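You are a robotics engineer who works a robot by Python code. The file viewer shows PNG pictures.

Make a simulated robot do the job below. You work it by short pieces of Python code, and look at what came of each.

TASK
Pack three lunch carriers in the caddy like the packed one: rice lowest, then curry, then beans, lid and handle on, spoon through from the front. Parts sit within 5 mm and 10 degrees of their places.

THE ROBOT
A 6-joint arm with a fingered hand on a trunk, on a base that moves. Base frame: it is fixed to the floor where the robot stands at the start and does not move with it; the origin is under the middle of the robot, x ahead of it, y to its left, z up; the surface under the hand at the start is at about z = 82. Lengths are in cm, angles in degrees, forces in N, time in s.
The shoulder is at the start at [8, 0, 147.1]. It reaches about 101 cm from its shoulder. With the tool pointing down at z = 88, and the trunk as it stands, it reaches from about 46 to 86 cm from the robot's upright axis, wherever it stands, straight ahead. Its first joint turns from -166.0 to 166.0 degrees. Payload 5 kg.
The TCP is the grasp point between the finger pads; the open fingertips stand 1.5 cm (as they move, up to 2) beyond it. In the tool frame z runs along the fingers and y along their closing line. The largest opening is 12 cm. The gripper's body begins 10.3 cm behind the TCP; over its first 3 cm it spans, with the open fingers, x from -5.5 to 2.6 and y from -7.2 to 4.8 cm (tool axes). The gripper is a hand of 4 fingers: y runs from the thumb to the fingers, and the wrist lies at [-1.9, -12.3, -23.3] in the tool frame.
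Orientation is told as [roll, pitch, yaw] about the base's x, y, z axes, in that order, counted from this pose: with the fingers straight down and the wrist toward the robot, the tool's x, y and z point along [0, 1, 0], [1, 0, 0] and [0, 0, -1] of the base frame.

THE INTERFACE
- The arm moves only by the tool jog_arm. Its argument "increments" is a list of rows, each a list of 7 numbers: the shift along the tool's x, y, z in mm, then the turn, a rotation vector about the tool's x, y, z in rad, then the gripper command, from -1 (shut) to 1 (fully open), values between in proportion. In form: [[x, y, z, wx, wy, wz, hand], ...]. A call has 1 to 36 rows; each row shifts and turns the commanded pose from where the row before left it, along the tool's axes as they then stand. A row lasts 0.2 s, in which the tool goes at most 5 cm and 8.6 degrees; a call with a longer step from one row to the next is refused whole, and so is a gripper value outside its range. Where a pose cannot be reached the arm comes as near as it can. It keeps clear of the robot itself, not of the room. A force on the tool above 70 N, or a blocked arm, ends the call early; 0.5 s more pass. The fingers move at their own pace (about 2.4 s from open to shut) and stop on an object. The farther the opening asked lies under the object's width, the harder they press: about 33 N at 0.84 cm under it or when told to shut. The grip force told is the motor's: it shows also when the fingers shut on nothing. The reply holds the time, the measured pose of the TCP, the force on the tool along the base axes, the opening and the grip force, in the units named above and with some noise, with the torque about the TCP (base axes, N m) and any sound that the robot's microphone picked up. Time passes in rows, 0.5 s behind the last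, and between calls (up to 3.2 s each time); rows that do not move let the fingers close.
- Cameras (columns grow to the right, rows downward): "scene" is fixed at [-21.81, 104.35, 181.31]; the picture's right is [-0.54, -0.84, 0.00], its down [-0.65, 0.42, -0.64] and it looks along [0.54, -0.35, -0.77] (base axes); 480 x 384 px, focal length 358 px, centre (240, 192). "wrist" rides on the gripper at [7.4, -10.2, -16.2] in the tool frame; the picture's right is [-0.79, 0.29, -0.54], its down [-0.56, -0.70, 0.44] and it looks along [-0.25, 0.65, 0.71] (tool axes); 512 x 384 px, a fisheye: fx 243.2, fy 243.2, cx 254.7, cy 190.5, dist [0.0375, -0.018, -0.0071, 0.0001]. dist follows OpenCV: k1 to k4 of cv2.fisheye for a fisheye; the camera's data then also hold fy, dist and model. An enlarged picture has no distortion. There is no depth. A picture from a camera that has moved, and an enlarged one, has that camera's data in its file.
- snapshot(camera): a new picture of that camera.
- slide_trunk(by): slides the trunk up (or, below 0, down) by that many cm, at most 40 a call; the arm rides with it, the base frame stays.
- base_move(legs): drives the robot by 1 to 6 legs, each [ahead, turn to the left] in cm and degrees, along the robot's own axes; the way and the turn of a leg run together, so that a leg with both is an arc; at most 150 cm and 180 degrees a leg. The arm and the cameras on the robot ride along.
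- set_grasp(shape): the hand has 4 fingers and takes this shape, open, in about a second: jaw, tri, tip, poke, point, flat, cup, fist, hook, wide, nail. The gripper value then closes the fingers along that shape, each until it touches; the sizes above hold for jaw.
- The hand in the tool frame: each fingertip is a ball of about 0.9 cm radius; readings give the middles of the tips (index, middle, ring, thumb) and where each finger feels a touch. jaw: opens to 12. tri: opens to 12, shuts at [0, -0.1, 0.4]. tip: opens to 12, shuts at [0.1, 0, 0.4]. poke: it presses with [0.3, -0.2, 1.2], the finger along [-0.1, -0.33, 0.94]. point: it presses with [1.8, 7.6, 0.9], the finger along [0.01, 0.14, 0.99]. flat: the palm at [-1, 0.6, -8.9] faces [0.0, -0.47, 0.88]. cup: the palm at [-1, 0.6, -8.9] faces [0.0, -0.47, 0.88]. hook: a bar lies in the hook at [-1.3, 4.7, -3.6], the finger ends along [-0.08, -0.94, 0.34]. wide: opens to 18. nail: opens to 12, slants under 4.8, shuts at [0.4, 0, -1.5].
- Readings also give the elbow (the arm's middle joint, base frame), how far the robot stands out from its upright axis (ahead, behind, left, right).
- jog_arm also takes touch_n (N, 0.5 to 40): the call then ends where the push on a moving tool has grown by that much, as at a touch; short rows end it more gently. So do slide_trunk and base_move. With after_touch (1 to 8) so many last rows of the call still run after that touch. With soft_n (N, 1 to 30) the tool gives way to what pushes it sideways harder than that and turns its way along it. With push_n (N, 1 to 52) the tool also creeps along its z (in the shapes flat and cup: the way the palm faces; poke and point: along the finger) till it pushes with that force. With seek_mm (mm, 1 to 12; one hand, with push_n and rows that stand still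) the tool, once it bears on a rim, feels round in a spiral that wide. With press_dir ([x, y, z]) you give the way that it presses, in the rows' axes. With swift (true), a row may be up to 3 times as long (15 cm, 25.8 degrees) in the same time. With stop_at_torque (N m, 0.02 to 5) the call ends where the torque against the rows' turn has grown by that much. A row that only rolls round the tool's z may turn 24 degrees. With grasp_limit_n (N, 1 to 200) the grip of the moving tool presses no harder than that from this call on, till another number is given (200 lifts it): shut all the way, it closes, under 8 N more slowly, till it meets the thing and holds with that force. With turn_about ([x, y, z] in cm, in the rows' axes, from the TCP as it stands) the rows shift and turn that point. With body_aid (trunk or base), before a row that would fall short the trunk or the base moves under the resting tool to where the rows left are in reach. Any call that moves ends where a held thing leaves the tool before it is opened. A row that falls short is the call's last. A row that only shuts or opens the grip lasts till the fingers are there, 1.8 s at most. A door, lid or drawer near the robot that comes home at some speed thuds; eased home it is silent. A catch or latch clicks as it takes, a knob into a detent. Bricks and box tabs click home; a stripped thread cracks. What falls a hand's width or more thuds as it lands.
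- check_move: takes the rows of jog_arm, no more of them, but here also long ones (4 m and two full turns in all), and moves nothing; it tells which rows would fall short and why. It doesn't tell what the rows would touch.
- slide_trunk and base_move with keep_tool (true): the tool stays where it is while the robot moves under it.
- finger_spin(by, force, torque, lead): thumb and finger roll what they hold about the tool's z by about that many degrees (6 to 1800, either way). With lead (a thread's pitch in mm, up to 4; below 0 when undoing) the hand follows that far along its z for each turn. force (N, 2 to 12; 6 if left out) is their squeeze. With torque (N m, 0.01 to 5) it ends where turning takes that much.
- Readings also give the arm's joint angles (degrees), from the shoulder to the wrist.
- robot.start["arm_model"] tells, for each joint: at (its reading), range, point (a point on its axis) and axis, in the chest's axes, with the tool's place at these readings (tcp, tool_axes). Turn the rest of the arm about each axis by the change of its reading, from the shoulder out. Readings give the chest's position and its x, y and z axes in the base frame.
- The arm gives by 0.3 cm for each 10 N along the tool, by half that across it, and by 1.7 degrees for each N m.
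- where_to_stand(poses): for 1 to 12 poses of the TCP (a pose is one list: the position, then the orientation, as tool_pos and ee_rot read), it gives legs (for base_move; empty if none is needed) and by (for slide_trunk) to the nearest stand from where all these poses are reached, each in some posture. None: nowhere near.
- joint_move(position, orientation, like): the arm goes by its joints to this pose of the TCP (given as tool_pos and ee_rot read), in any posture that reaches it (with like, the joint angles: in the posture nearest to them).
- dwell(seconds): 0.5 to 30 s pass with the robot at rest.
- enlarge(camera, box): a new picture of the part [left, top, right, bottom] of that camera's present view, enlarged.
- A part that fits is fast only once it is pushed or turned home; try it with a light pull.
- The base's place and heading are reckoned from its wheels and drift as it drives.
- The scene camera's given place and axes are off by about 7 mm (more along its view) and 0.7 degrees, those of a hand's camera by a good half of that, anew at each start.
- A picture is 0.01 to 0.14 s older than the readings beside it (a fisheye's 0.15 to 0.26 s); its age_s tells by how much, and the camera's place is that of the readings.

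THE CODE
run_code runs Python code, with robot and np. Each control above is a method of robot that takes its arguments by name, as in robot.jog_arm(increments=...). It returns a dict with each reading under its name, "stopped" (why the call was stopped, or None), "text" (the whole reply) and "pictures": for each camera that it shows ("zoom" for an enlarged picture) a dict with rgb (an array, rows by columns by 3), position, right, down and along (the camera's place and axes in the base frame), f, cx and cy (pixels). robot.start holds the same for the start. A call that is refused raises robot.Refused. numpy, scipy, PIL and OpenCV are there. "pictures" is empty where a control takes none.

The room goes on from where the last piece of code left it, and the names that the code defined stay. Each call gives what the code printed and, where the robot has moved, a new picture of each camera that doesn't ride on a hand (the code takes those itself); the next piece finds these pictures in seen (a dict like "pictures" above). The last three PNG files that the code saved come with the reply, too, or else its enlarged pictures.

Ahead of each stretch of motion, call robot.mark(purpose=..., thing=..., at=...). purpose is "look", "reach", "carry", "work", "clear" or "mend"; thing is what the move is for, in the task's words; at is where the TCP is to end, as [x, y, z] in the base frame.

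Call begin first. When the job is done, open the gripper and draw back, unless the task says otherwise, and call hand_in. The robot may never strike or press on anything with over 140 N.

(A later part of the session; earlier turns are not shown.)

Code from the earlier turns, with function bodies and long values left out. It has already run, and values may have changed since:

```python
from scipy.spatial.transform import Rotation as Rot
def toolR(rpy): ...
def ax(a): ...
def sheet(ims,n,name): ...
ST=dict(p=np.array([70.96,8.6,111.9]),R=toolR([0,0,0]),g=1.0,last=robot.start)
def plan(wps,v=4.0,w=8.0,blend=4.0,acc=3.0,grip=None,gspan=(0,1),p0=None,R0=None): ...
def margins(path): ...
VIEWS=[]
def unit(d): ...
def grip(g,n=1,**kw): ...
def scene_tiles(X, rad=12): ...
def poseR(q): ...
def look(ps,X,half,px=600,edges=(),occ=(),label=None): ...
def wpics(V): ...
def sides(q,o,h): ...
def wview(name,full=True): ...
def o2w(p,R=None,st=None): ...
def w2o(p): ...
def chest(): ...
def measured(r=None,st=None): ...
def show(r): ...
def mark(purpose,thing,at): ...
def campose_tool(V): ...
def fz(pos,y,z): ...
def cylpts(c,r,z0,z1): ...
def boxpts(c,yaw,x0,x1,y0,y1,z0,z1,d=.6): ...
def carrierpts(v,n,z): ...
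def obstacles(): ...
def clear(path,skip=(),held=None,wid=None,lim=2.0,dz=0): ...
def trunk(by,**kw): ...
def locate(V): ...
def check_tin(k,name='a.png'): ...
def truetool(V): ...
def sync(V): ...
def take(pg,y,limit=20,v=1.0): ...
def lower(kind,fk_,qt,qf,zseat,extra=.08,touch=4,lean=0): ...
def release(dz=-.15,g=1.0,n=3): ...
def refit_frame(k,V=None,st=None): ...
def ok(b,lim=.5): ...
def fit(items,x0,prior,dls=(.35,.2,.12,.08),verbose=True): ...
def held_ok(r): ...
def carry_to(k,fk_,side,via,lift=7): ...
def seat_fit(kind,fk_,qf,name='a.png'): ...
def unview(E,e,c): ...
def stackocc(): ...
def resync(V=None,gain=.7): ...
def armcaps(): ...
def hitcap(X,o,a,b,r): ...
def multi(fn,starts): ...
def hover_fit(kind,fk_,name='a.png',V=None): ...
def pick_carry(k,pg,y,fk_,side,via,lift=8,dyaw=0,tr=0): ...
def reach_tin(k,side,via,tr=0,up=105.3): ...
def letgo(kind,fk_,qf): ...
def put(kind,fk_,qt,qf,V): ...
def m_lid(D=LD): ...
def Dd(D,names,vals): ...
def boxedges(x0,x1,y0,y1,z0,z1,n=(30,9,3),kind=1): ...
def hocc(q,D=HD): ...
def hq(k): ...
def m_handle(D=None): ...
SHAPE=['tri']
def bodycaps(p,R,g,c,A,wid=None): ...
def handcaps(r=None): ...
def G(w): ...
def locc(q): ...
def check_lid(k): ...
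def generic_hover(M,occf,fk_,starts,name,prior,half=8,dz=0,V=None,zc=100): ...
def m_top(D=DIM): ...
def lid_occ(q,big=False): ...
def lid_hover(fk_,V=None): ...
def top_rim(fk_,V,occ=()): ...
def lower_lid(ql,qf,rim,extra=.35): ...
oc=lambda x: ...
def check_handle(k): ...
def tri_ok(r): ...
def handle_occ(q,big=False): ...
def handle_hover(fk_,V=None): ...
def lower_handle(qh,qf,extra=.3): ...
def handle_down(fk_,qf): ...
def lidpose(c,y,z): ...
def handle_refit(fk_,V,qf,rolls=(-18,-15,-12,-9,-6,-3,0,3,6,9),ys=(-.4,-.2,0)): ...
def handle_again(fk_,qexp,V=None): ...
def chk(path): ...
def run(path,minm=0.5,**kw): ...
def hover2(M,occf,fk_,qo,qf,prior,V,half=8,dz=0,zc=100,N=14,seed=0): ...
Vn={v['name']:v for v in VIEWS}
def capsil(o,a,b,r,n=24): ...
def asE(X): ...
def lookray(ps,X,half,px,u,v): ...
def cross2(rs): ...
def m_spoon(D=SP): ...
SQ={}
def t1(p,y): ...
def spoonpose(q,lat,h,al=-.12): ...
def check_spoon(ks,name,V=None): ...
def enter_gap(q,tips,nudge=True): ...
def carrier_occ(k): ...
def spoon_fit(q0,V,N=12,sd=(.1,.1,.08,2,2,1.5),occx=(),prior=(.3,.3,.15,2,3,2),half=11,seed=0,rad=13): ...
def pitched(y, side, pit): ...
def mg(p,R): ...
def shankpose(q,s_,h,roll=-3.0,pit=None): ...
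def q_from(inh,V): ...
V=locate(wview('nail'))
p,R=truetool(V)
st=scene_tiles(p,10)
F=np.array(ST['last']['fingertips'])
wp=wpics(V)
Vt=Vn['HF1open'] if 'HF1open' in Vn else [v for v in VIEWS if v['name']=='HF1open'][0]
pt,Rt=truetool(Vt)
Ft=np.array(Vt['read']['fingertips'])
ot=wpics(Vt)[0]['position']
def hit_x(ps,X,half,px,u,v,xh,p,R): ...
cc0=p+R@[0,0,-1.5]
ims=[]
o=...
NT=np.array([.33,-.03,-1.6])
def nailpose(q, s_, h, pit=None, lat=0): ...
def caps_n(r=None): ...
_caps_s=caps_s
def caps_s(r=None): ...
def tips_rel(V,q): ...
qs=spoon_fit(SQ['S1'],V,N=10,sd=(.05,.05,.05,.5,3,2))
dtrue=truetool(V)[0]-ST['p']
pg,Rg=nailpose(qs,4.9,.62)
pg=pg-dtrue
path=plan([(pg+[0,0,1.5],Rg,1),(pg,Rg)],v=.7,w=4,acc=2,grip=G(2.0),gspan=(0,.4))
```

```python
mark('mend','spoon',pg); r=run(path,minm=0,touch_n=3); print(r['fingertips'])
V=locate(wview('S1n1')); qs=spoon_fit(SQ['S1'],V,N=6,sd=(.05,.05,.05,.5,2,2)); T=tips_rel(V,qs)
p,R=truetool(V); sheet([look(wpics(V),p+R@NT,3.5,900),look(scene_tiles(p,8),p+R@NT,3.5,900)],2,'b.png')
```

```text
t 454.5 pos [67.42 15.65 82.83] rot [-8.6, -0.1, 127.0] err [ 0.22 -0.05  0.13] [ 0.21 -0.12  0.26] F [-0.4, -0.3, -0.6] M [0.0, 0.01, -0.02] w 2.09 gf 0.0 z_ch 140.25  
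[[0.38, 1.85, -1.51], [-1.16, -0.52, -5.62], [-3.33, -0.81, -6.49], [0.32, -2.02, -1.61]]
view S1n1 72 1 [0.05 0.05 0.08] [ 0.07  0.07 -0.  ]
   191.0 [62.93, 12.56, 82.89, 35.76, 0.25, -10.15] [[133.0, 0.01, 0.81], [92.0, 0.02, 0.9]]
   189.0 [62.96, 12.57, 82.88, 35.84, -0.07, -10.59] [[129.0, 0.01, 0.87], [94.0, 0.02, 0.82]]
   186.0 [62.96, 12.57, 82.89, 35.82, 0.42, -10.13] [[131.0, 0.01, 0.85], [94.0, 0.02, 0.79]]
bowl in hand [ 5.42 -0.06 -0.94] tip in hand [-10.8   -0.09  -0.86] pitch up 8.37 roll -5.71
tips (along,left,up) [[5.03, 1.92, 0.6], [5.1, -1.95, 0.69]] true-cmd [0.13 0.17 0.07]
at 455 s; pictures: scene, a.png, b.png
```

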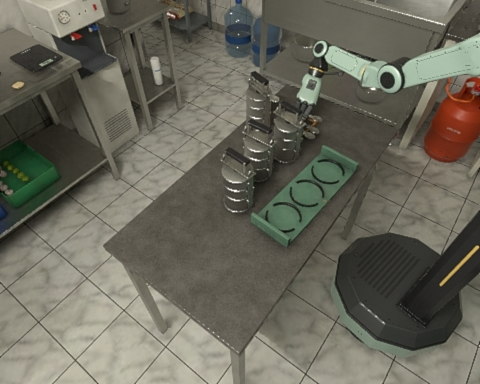

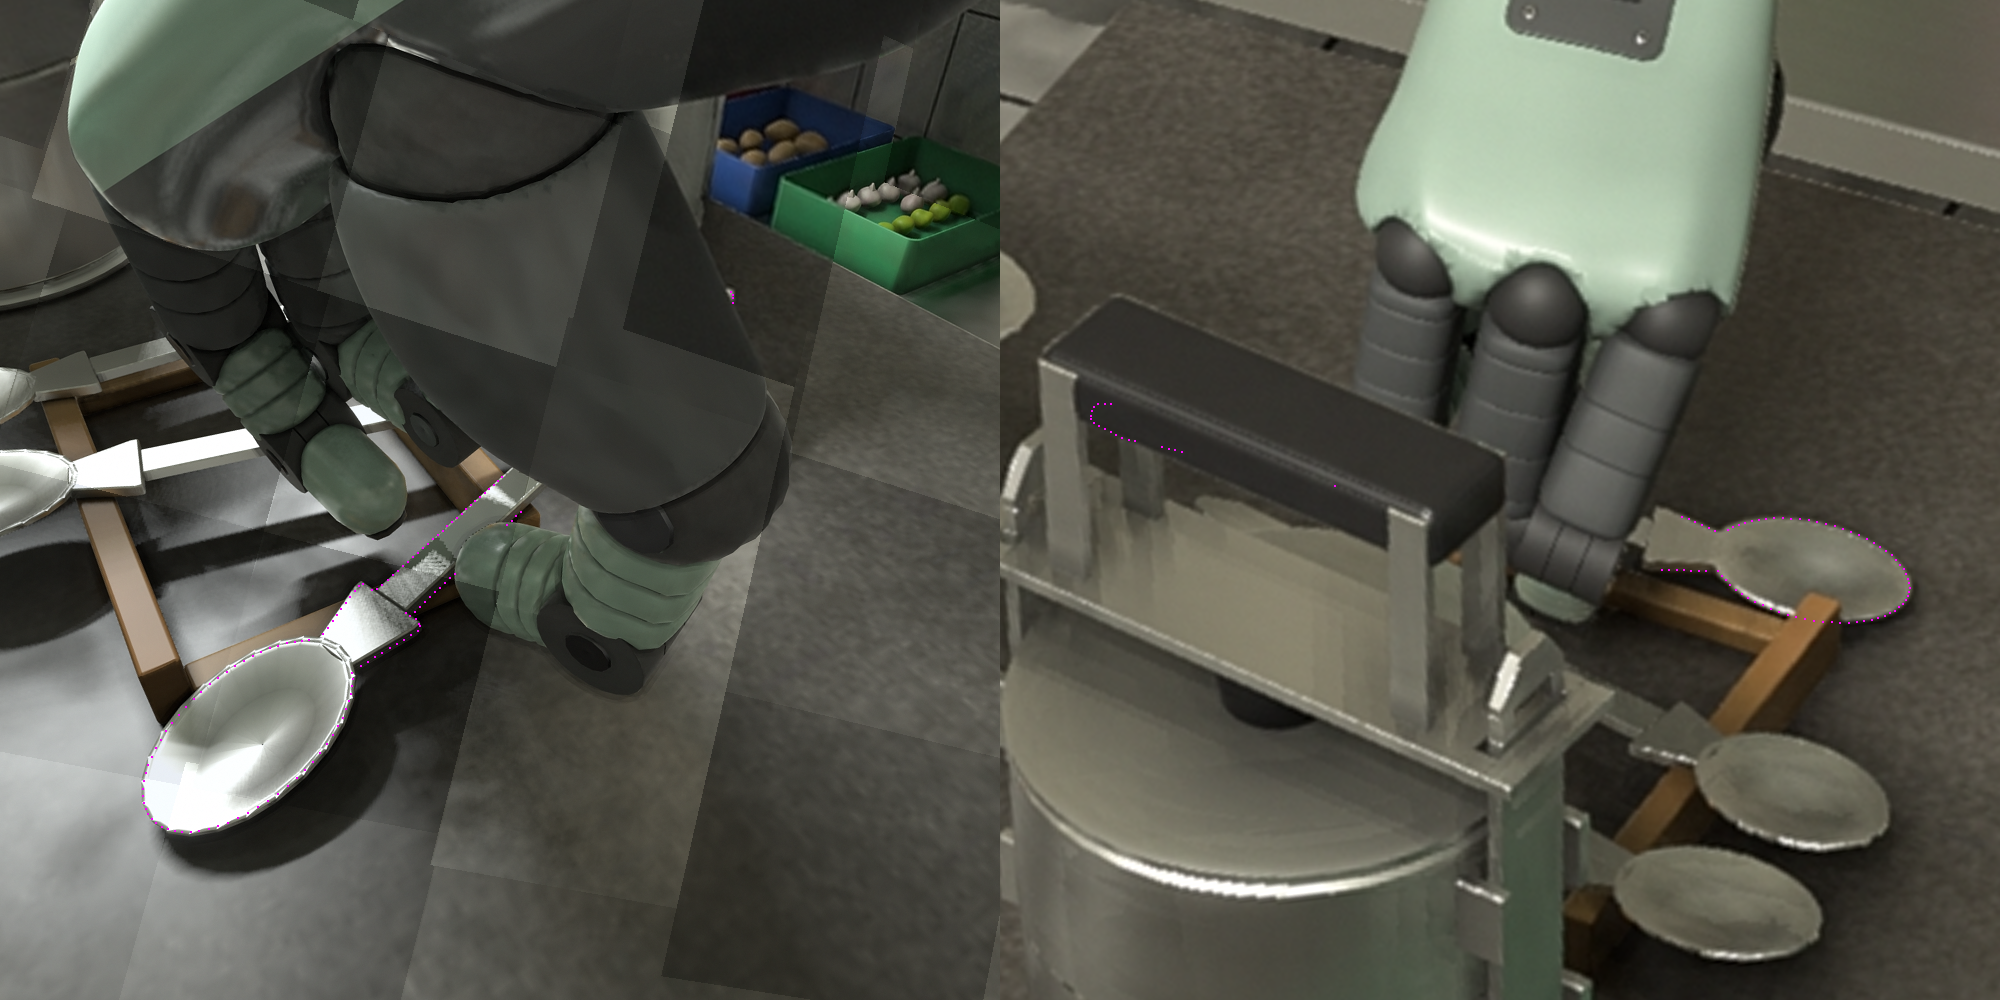

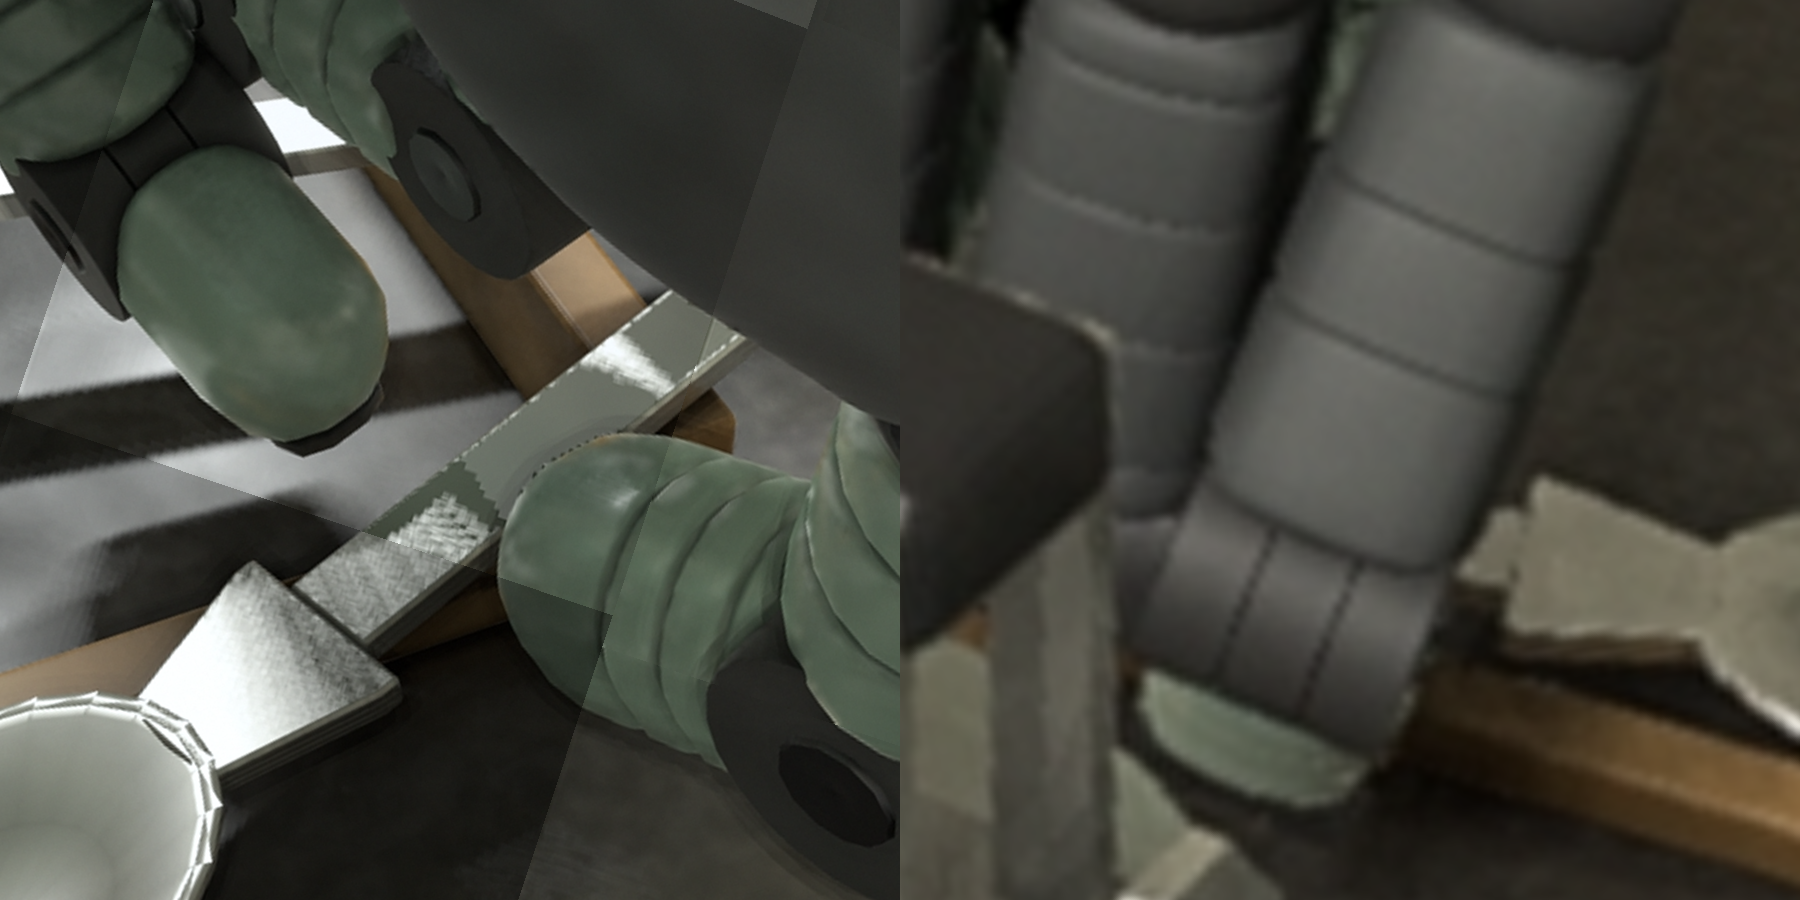

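```python
r=grip(-1,3,grasp_limit_n=5); print(r['fingertips']); F=np.array(r['fingertips'])
if 'touch' in r: print([None if t is None else np.round(np.array(t)-F[i],2).tolist() for i,t in enumerate(r['touch'])])
V=locate(wview('S1n2')); qs=spoon_fit(SQ['S1'],V,N=25,sd=(.1,.1,.08,2,5,4),prior=(.3,.3,.15,2,5,3)); T=tips_rel(V,qs)
p,R=truetool(V); sheet([look(wpics(V),p+R@NT,3.5,900),look(scene_tiles(p,8),p+R@NT,3.5,900)],2,'b.png')
```

```text
t 456.6 pos [67.41 15.62 82.8 ] rot [-8.2, 0.1, 126.7] err [ 0.21 -0.08  0.1 ] [-0.19  0.08 -0.04] F [0.7, -0.2, -0.4] M [0.02, -0.02, 0.04] w 0.32 gf 5.2 z_ch 140.25  
    {'mean force': [-0.03, 0.03, 0.09], 'touch': [[0.01, 0.11, -0.72], None, None, [-0.22, -0.71, -0.68]]}
[[0.56, 0.92, -1.52], [-1.11, -0.41, -6.61], [-3.31, -0.64, -7.41], [0.36, -1.43, -1.74]]
[[-0.55, -0.81, 0.8], None, None, [-0.58, 0.72, 1.06]]
view S1n2 46 0 [0.06 0.1  0.11] [ 0.01  0.05 -0.02]
   157.0 [63.14, 12.28, 82.94, 37.91, 0.36, -9.89] [[95.0, 0.01, 0.85], [97.0, 0.02, 0.78]]
   151.0 [63.13, 12.29, 82.95, 37.88, 0.13, -10.08] [[94.0, 0.01, 0.8], [97.0, 0.02, 0.78]]
   138.0 [63.06, 12.33, 83.0, 37.31, 0.05, -9.4] [[77.0, 0.02, 0.75], [101.0, 0.02, 0.79]]
bowl in hand [ 5.4  -0.39 -1.05] tip in hand [-10.81   0.16  -0.98] pitch up 8.01 roll -5.77
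tips (along,left,up) [[4.88, 1.15, 0.48], [5.0, -1.21, 0.72]] true-cmd [ 0.13  0.15 -0.02]
at 457 s; pictures: scene, a.png, b.png
```

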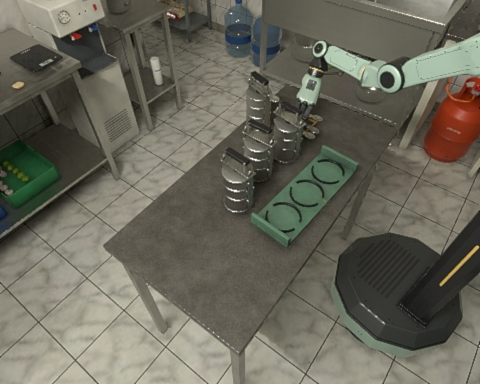

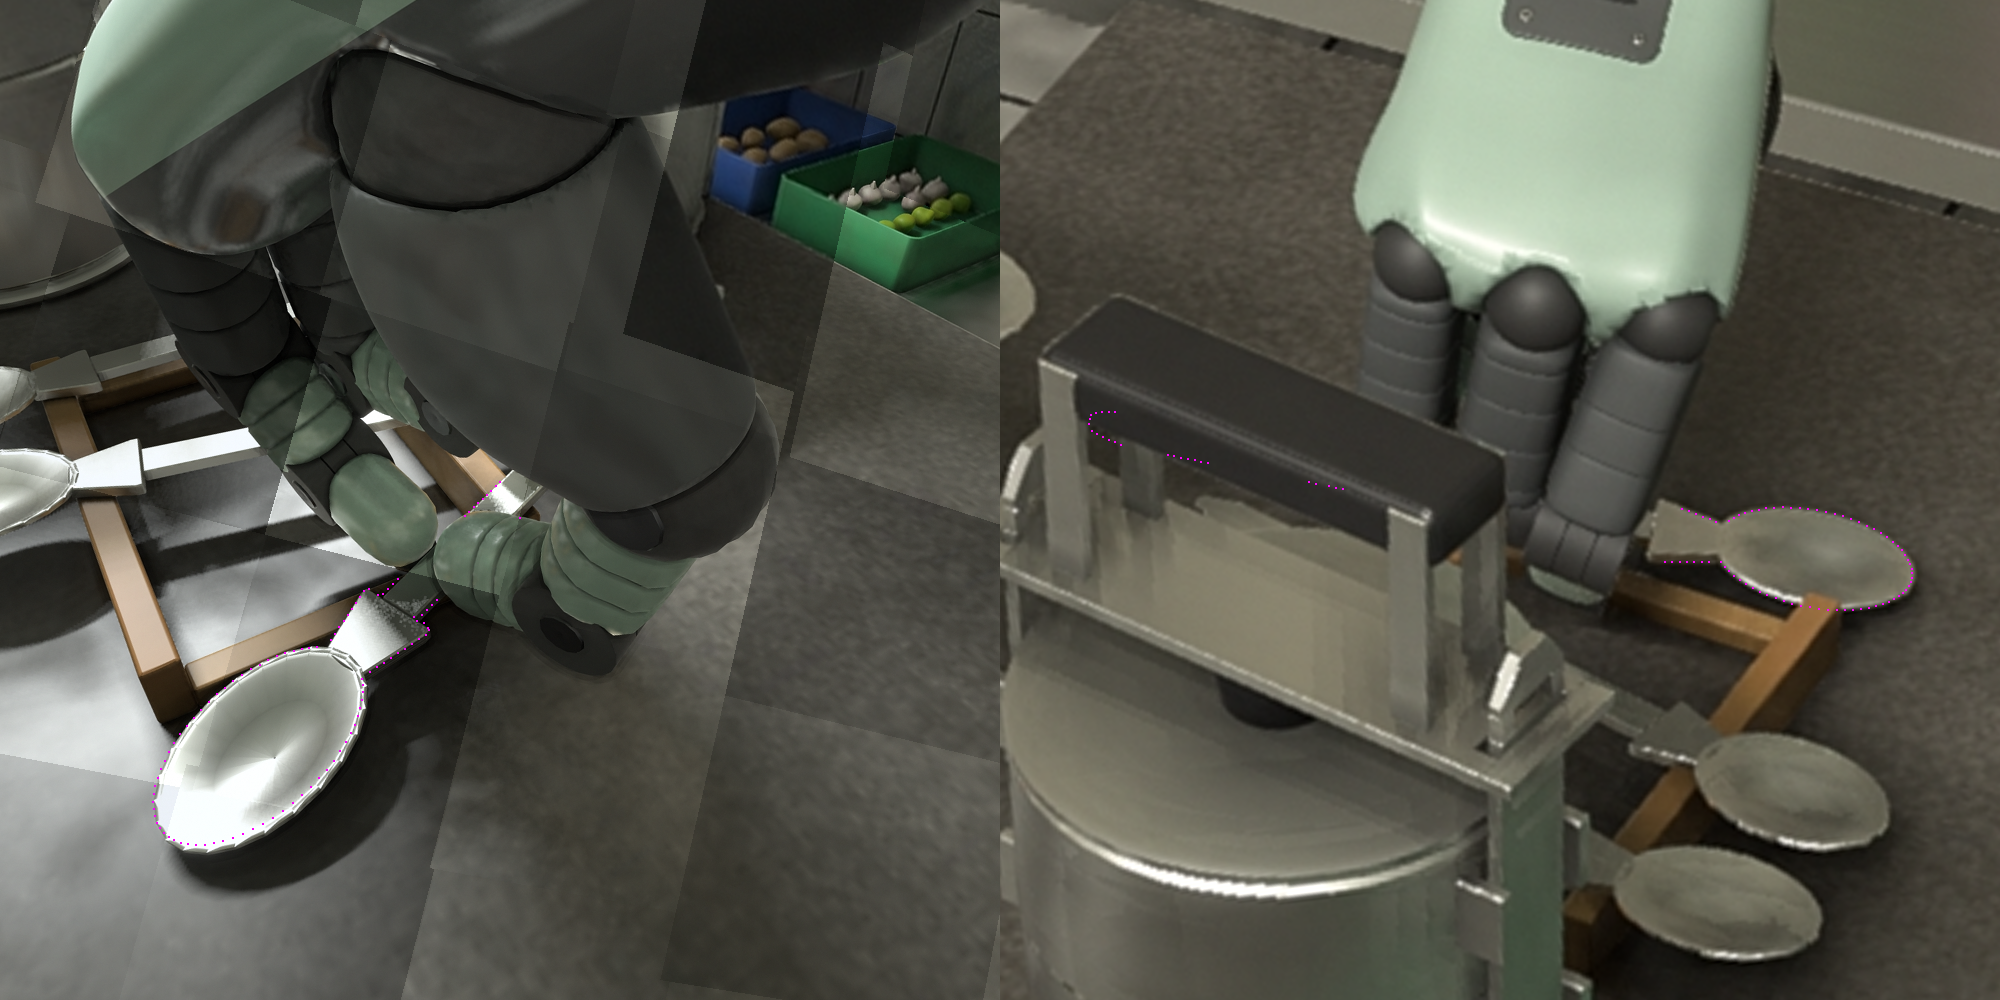

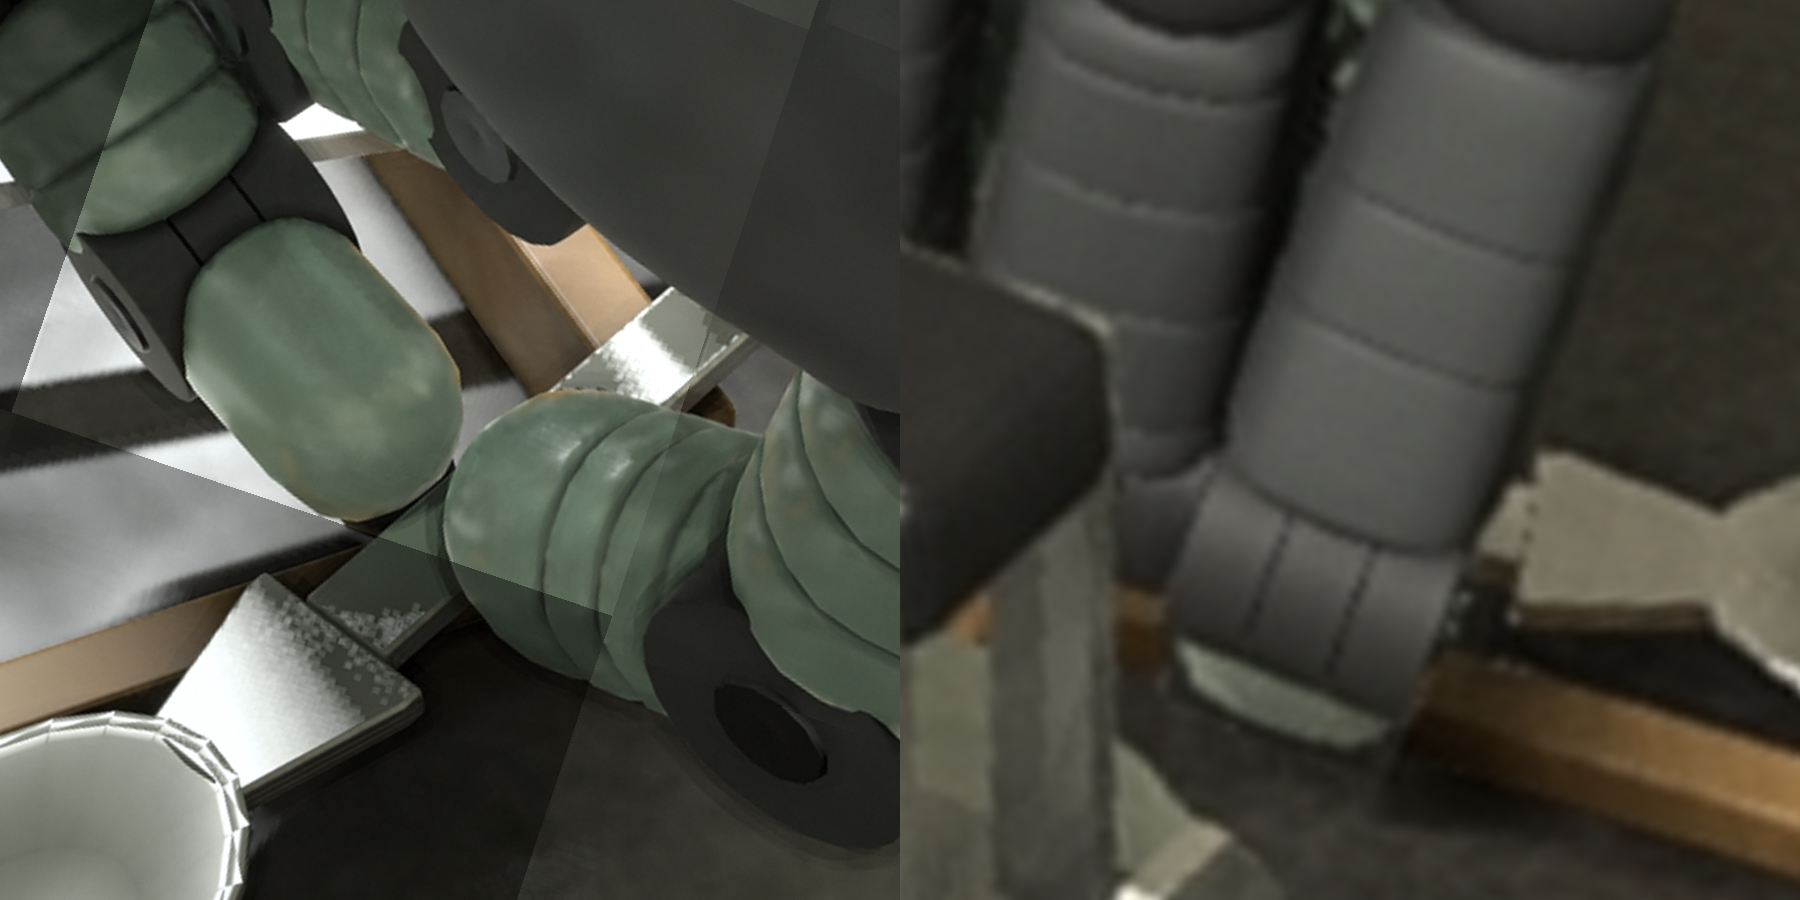

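```python
p,R=truetool(V); inh=(R.T@(qs[:3]-p),R.T@poseR(qs)); p0,R0=ST['p'].copy(),ST['R'].copy()
def touchrel(r):
    F=np.array(r['fingertips']); print('tips',F[[0,3]].tolist(),'touch rel',[np.round(np.array(t)-F[i],2).tolist() for i,t in enumerate(r.get('touch',[])) if t is not None])
r=run(plan([(p0+[0,0,1.5],R0)],v=.4,w=2,acc=1.5),minm=0); touchrel(r)
V=locate(wview('S1n3')); qs=spoon_fit(q_from(inh,V),V,N=40,sd=(.15,.15,.25,2,5,5),prior=(.3,.3,.3,3,5,4)); T=tips_rel(V,qs)
p,R=truetool(V); sheet([look(wpics(V),p+R@NT,8,900),look(scene_tiles(p,12),p+R@NT,8,900)],2,'b.png')
```

```text
t 458.1 pos [67.38 15.7  84.38] rot [-8.3, 0.1, 127.0] err [0.18 0.   0.18] [-0.13  0.    0.26] F [-0.4, -0.2, -0.8] M [0.02, 0.0, 0.02] w 0.25 gf 5.0 z_ch 140.25  
    {'touch': [[-0.07, 0.19, -0.78], None, None, [-0.05, -0.77, -0.77]]}
tips [[0.62, 0.83, -1.52], [0.36, -1.43, -1.74]] touch rel [[-0.69, -0.64, 0.74], [-0.41, 0.66, 0.97]]
view S1n3 104 1 [ 0.03 -0.02  0.11] [-0.04 -0.03 -0.11]
   104.0 [63.35, 12.57, 84.39, 34.56, 1.49, -13.45] [[69.0, 0.02, 0.77], [85.0, 0.02, 0.6]]
   104.0 [62.95, 12.12, 84.87, 39.38, 2.82, -17.75] [[63.0, 0.02, 0.78], [96.0, 0.03, 0.57]]
   101.0 [63.13, 12.38, 84.08, 39.58, -9.3, -10.56] [[67.0, 0.02, 0.7], [83.0, 0.03, 0.65]]
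bowl in hand [ 4.96 -0.31 -0.95] tip in hand [-11.22  -0.64  -1.98] pitch up 11.90 roll -6.36
tips (along,left,up) [[4.35, 1.23, 0.29], [4.66, -1.03, 0.49]] true-cmd [ 0.03  0.12 -0.04]
at 458 s; pictures: scene, a.png, b.png
```

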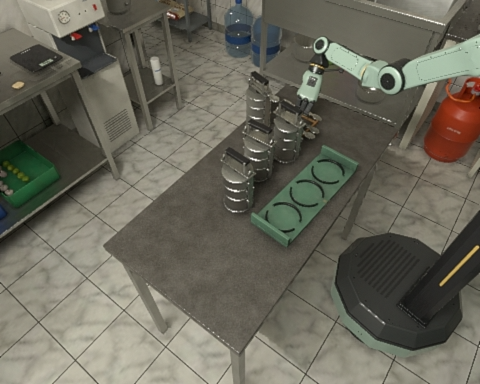

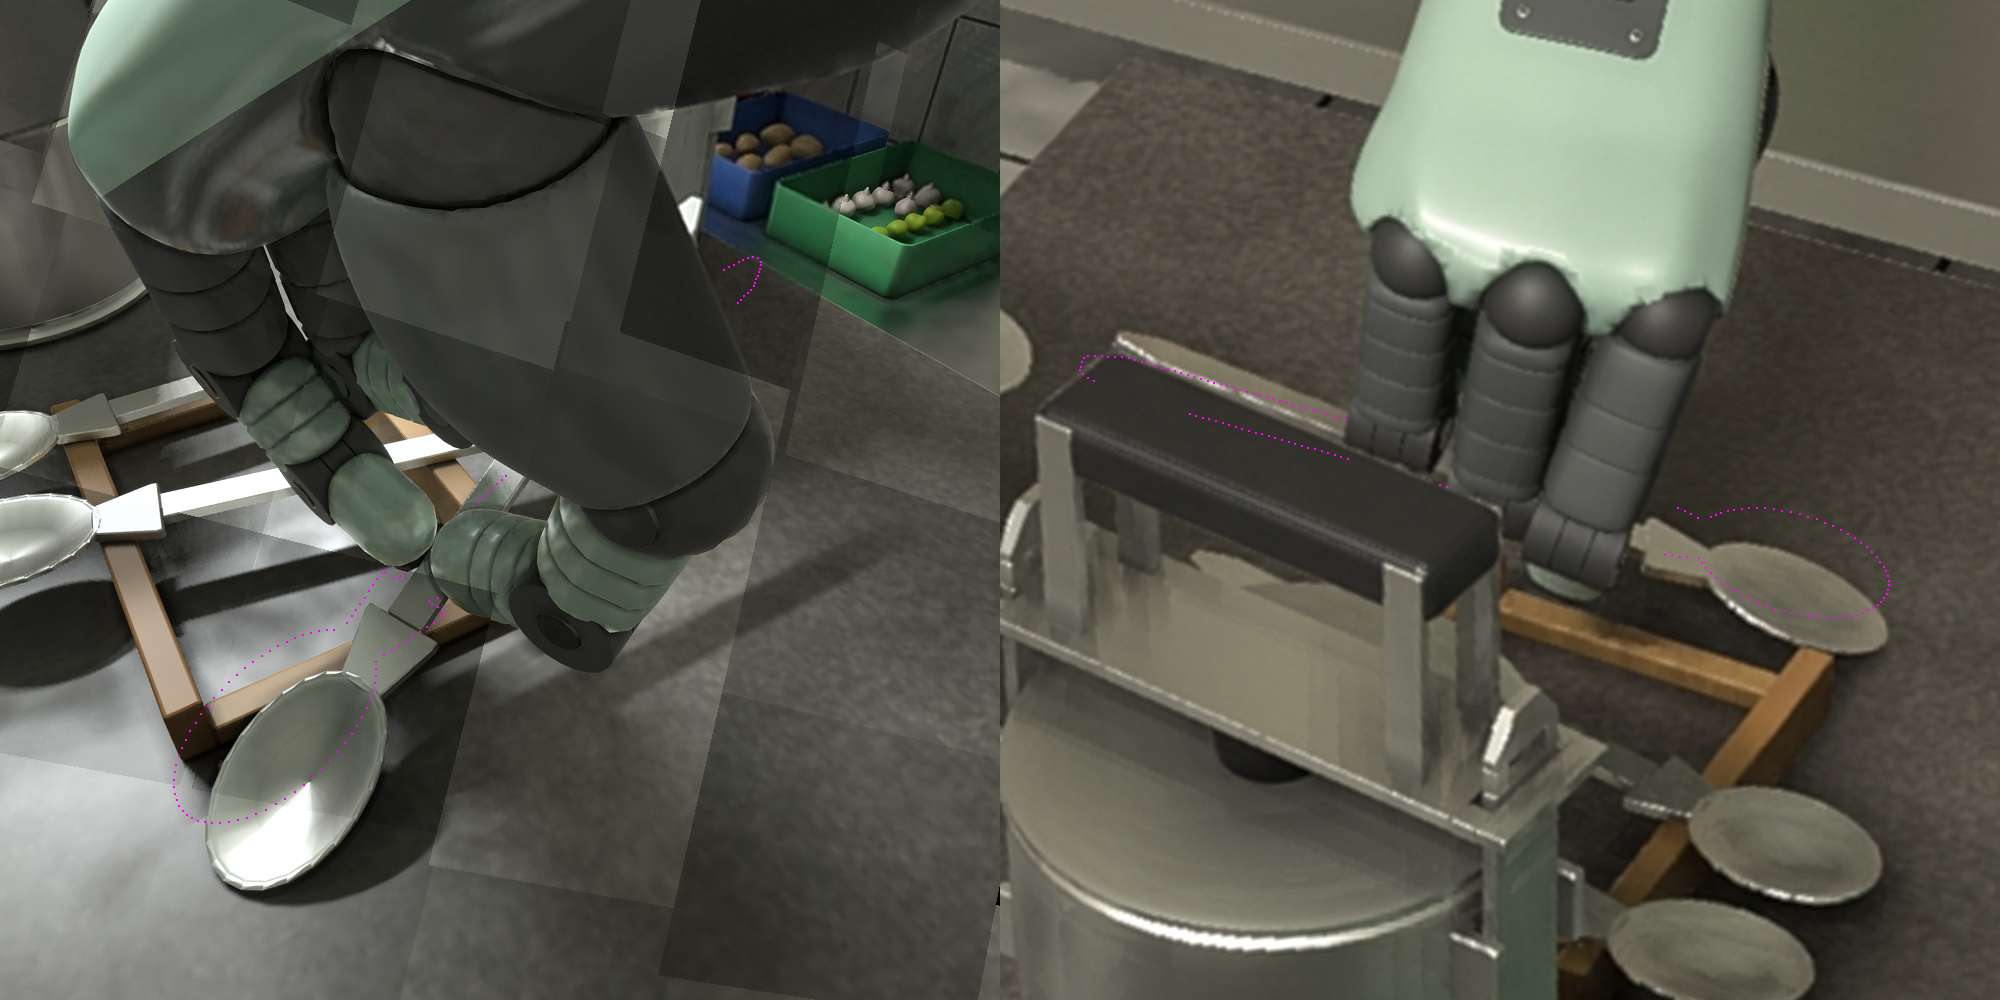

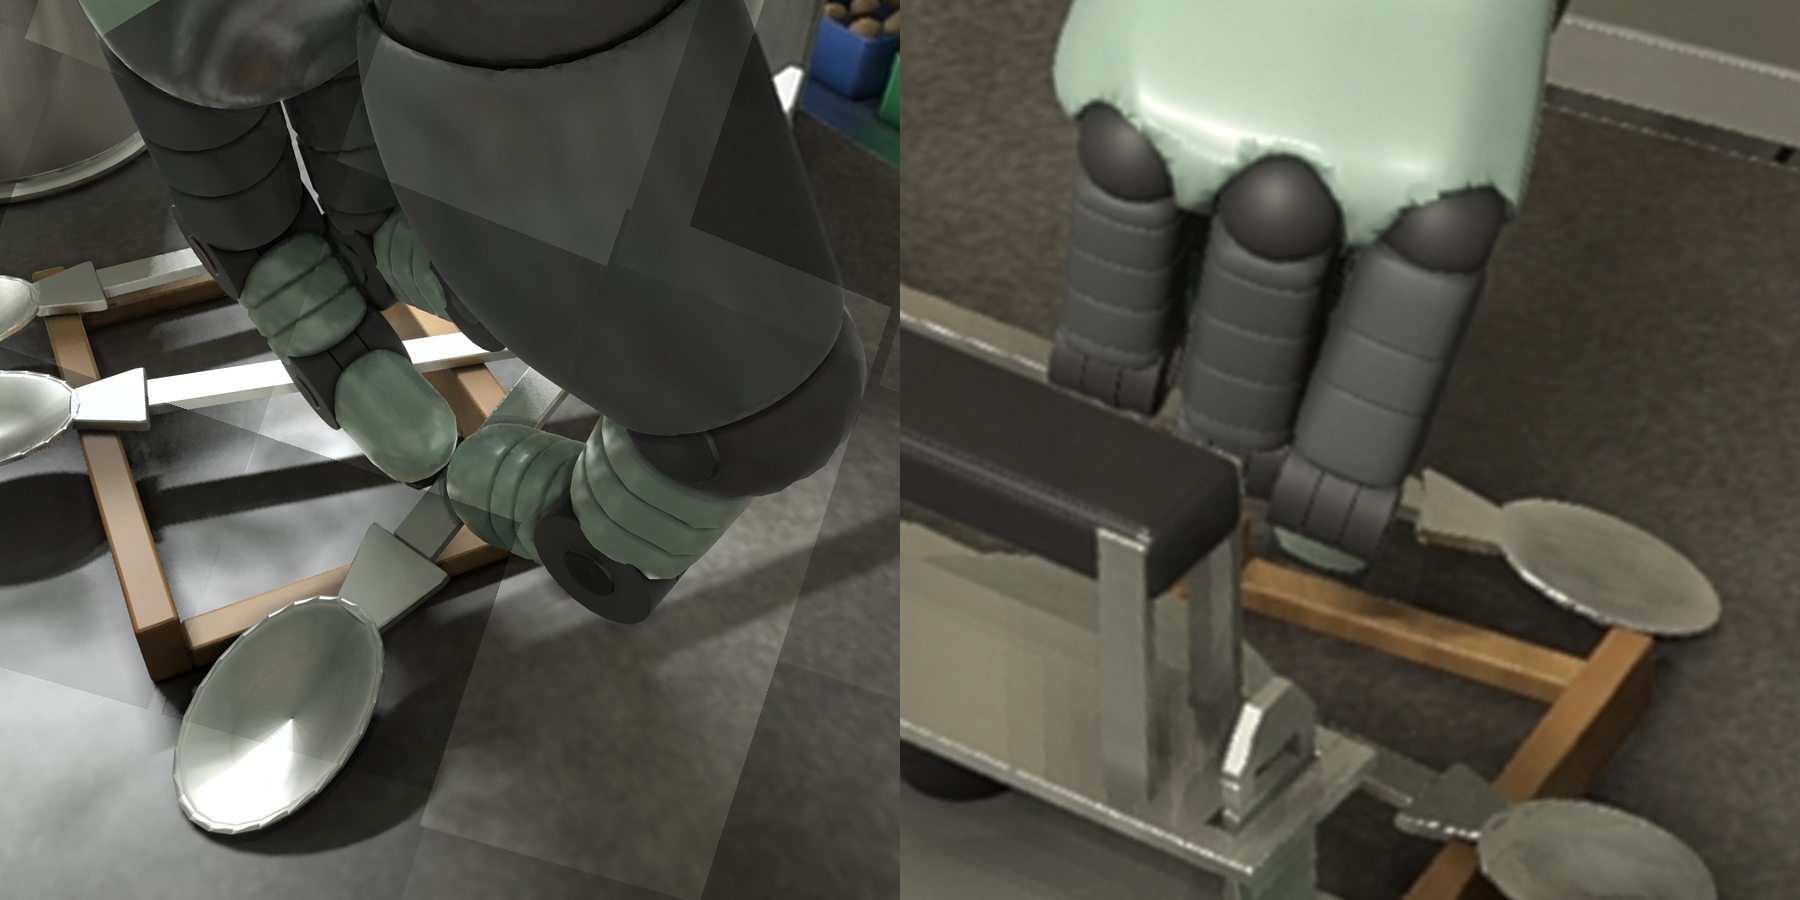

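```python
u,rr=ax(37); p1=p0-rr*.3
path=plan([(p1,R0)],v=.4,w=2,acc=1.5); r=run(path,minm=0,touch_n=3); touchrel(r)
V=locate(wview('S1n4')); qs=spoon_fit(np.array([63.15,12.3,82.9,40,0.5,-10]),V,N=30,sd=(.15,.15,.05,2,4,2),prior=(.3,.3,.15,3,5,4)); T=tips_rel(V,qs)
```

```text
t 459.6 pos [67.07 15.86 82.84] rot [-8.3, 0.1, 127.0] err [ 0.04 -0.08  0.14] [-0.13  0.    0.26] F [0.0, 0.0, 0.1] M [0.01, 0.01, 0.0] w 0.25 gf 4.7 z_ch 140.25  
    {'touch': [[0.17, 0.22, -0.86], None, None, [0.2, -0.7, -0.68]]}
tips [[0.62, 0.83, -1.52], [0.36, -1.43, -1.74]] touch rel [[-0.45, -0.61, 0.66], [-0.16, 0.73, 1.06]]
view S1n4 58 0 [0.03 0.01 0.08] [0.09 0.02 0.06]
   168.0 [63.14, 12.13, 82.96, 42.61, 8.17, -5.07] [[95.0, 0.02, 0.89], [123.0, 0.02, 0.67]]
   154.0 [63.11, 12.14, 82.86, 43.16, 4.46, -7.49] [[98.0, 0.02, 0.79], [114.0, 0.02, 0.68]]
   150.0 [63.04, 12.26, 82.86, 39.93, 2.68, -11.62] [[107.0, 0.02, 0.81], [78.0, 0.02, 0.81]]
bowl in hand [ 5.43 -0.76 -0.82] tip in hand [-10.7    0.92  -1.13] pitch up 9.26 roll 2.57
tips (along,left,up) [[4.96, 1.09, 0.58], [4.99, -1.18, 0.84]] true-cmd [0.09 0.06 0.21]
at 460 s; pictures: scene, a.png
```

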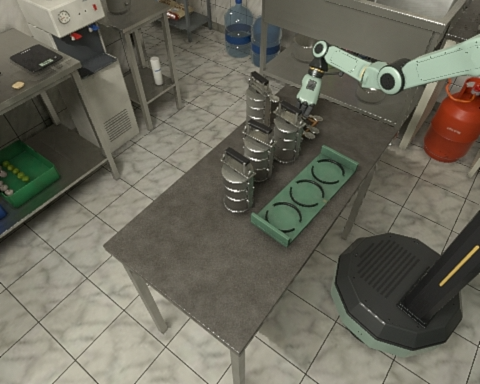

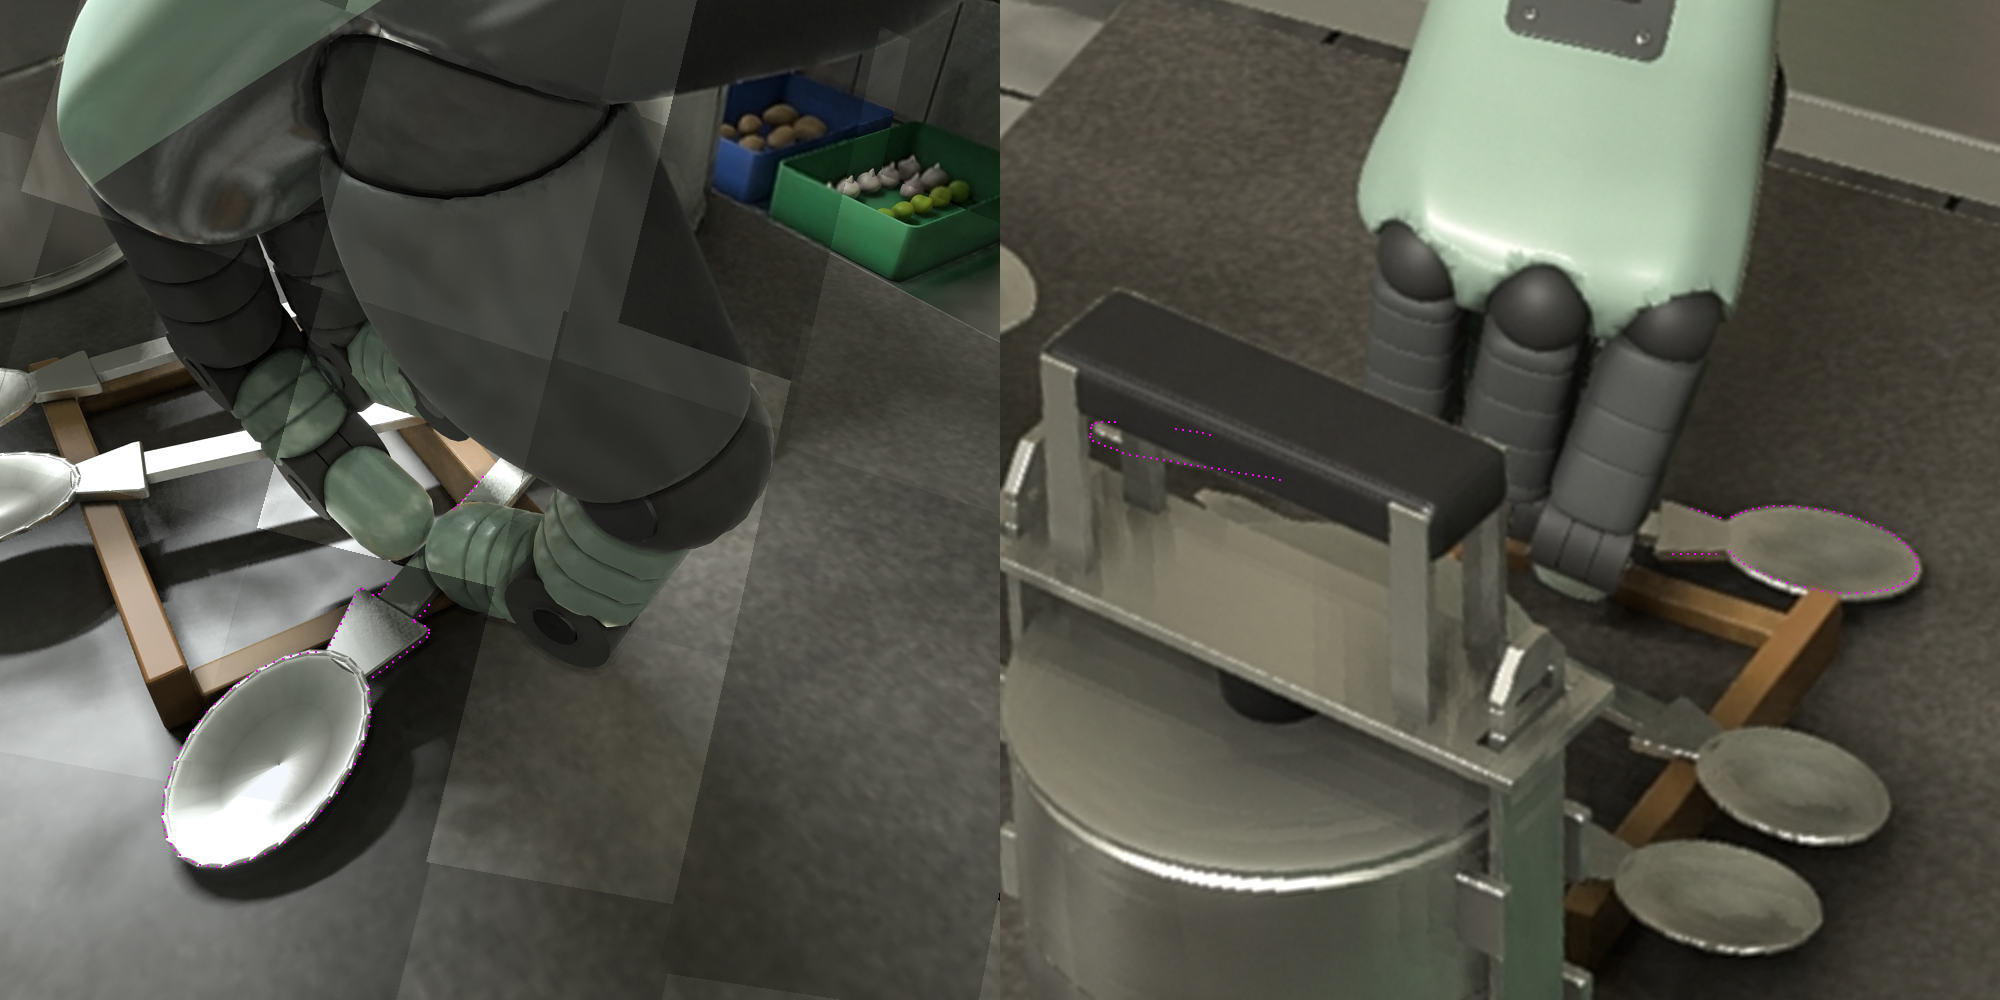

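```python
SQ['S1']=qs.copy(); r=grip(G(2.3),2); print(r.get('touch'))
V=locate(wview('S1n5')); qs=spoon_fit(SQ['S1'],V,N=20,sd=(.1,.1,.05,1.5,4,2),prior=(.3,.3,.15,3,5,4)); T=tips_rel(V,qs); SQ['S1']=qs.copy()
```

```text
t 461.0 pos [67.05 15.86 82.85] rot [-8.3, 0.1, 127.0] err [ 0.02 -0.08  0.15] [-0.13  0.    0.26] F [-0.8, -0.1, -0.5] M [-0.01, 0.0, 0.02] w 2.36 gf 0.1 z_ch 140.25  
    {'mean force': [-0.16, 0.2, 0.04]}
None
view S1n5 93 0 [0.01 0.01 0.08] [ 0.04  0.06 -0.08]
   202.0 [63.01, 12.19, 82.95, 40.73, 4.07, -7.43] [[117.0, 0.02, 0.91], [108.0, 0.01, 0.88]]
   201.0 [63.01, 12.19, 82.95, 40.73, 4.1, -7.4] [[117.0, 0.02, 0.92], [109.0, 0.01, 0.85]]
   199.0 [63.01, 12.19, 82.95, 40.74, 4.01, -7.5] [[117.0, 0.02, 0.91], [109.0, 0.01, 0.85]]
bowl in hand [ 5.44 -0.7  -0.95] tip in hand [-10.73   0.56  -0.97] pitch up 8.28 roll -1.76
tips (along,left,up) [[5.23, 2.49, 0.5], [4.98, -1.87, 0.78]] true-cmd [0.02 0.09 0.08]
at 461 s; pictures: scene, a.png
```

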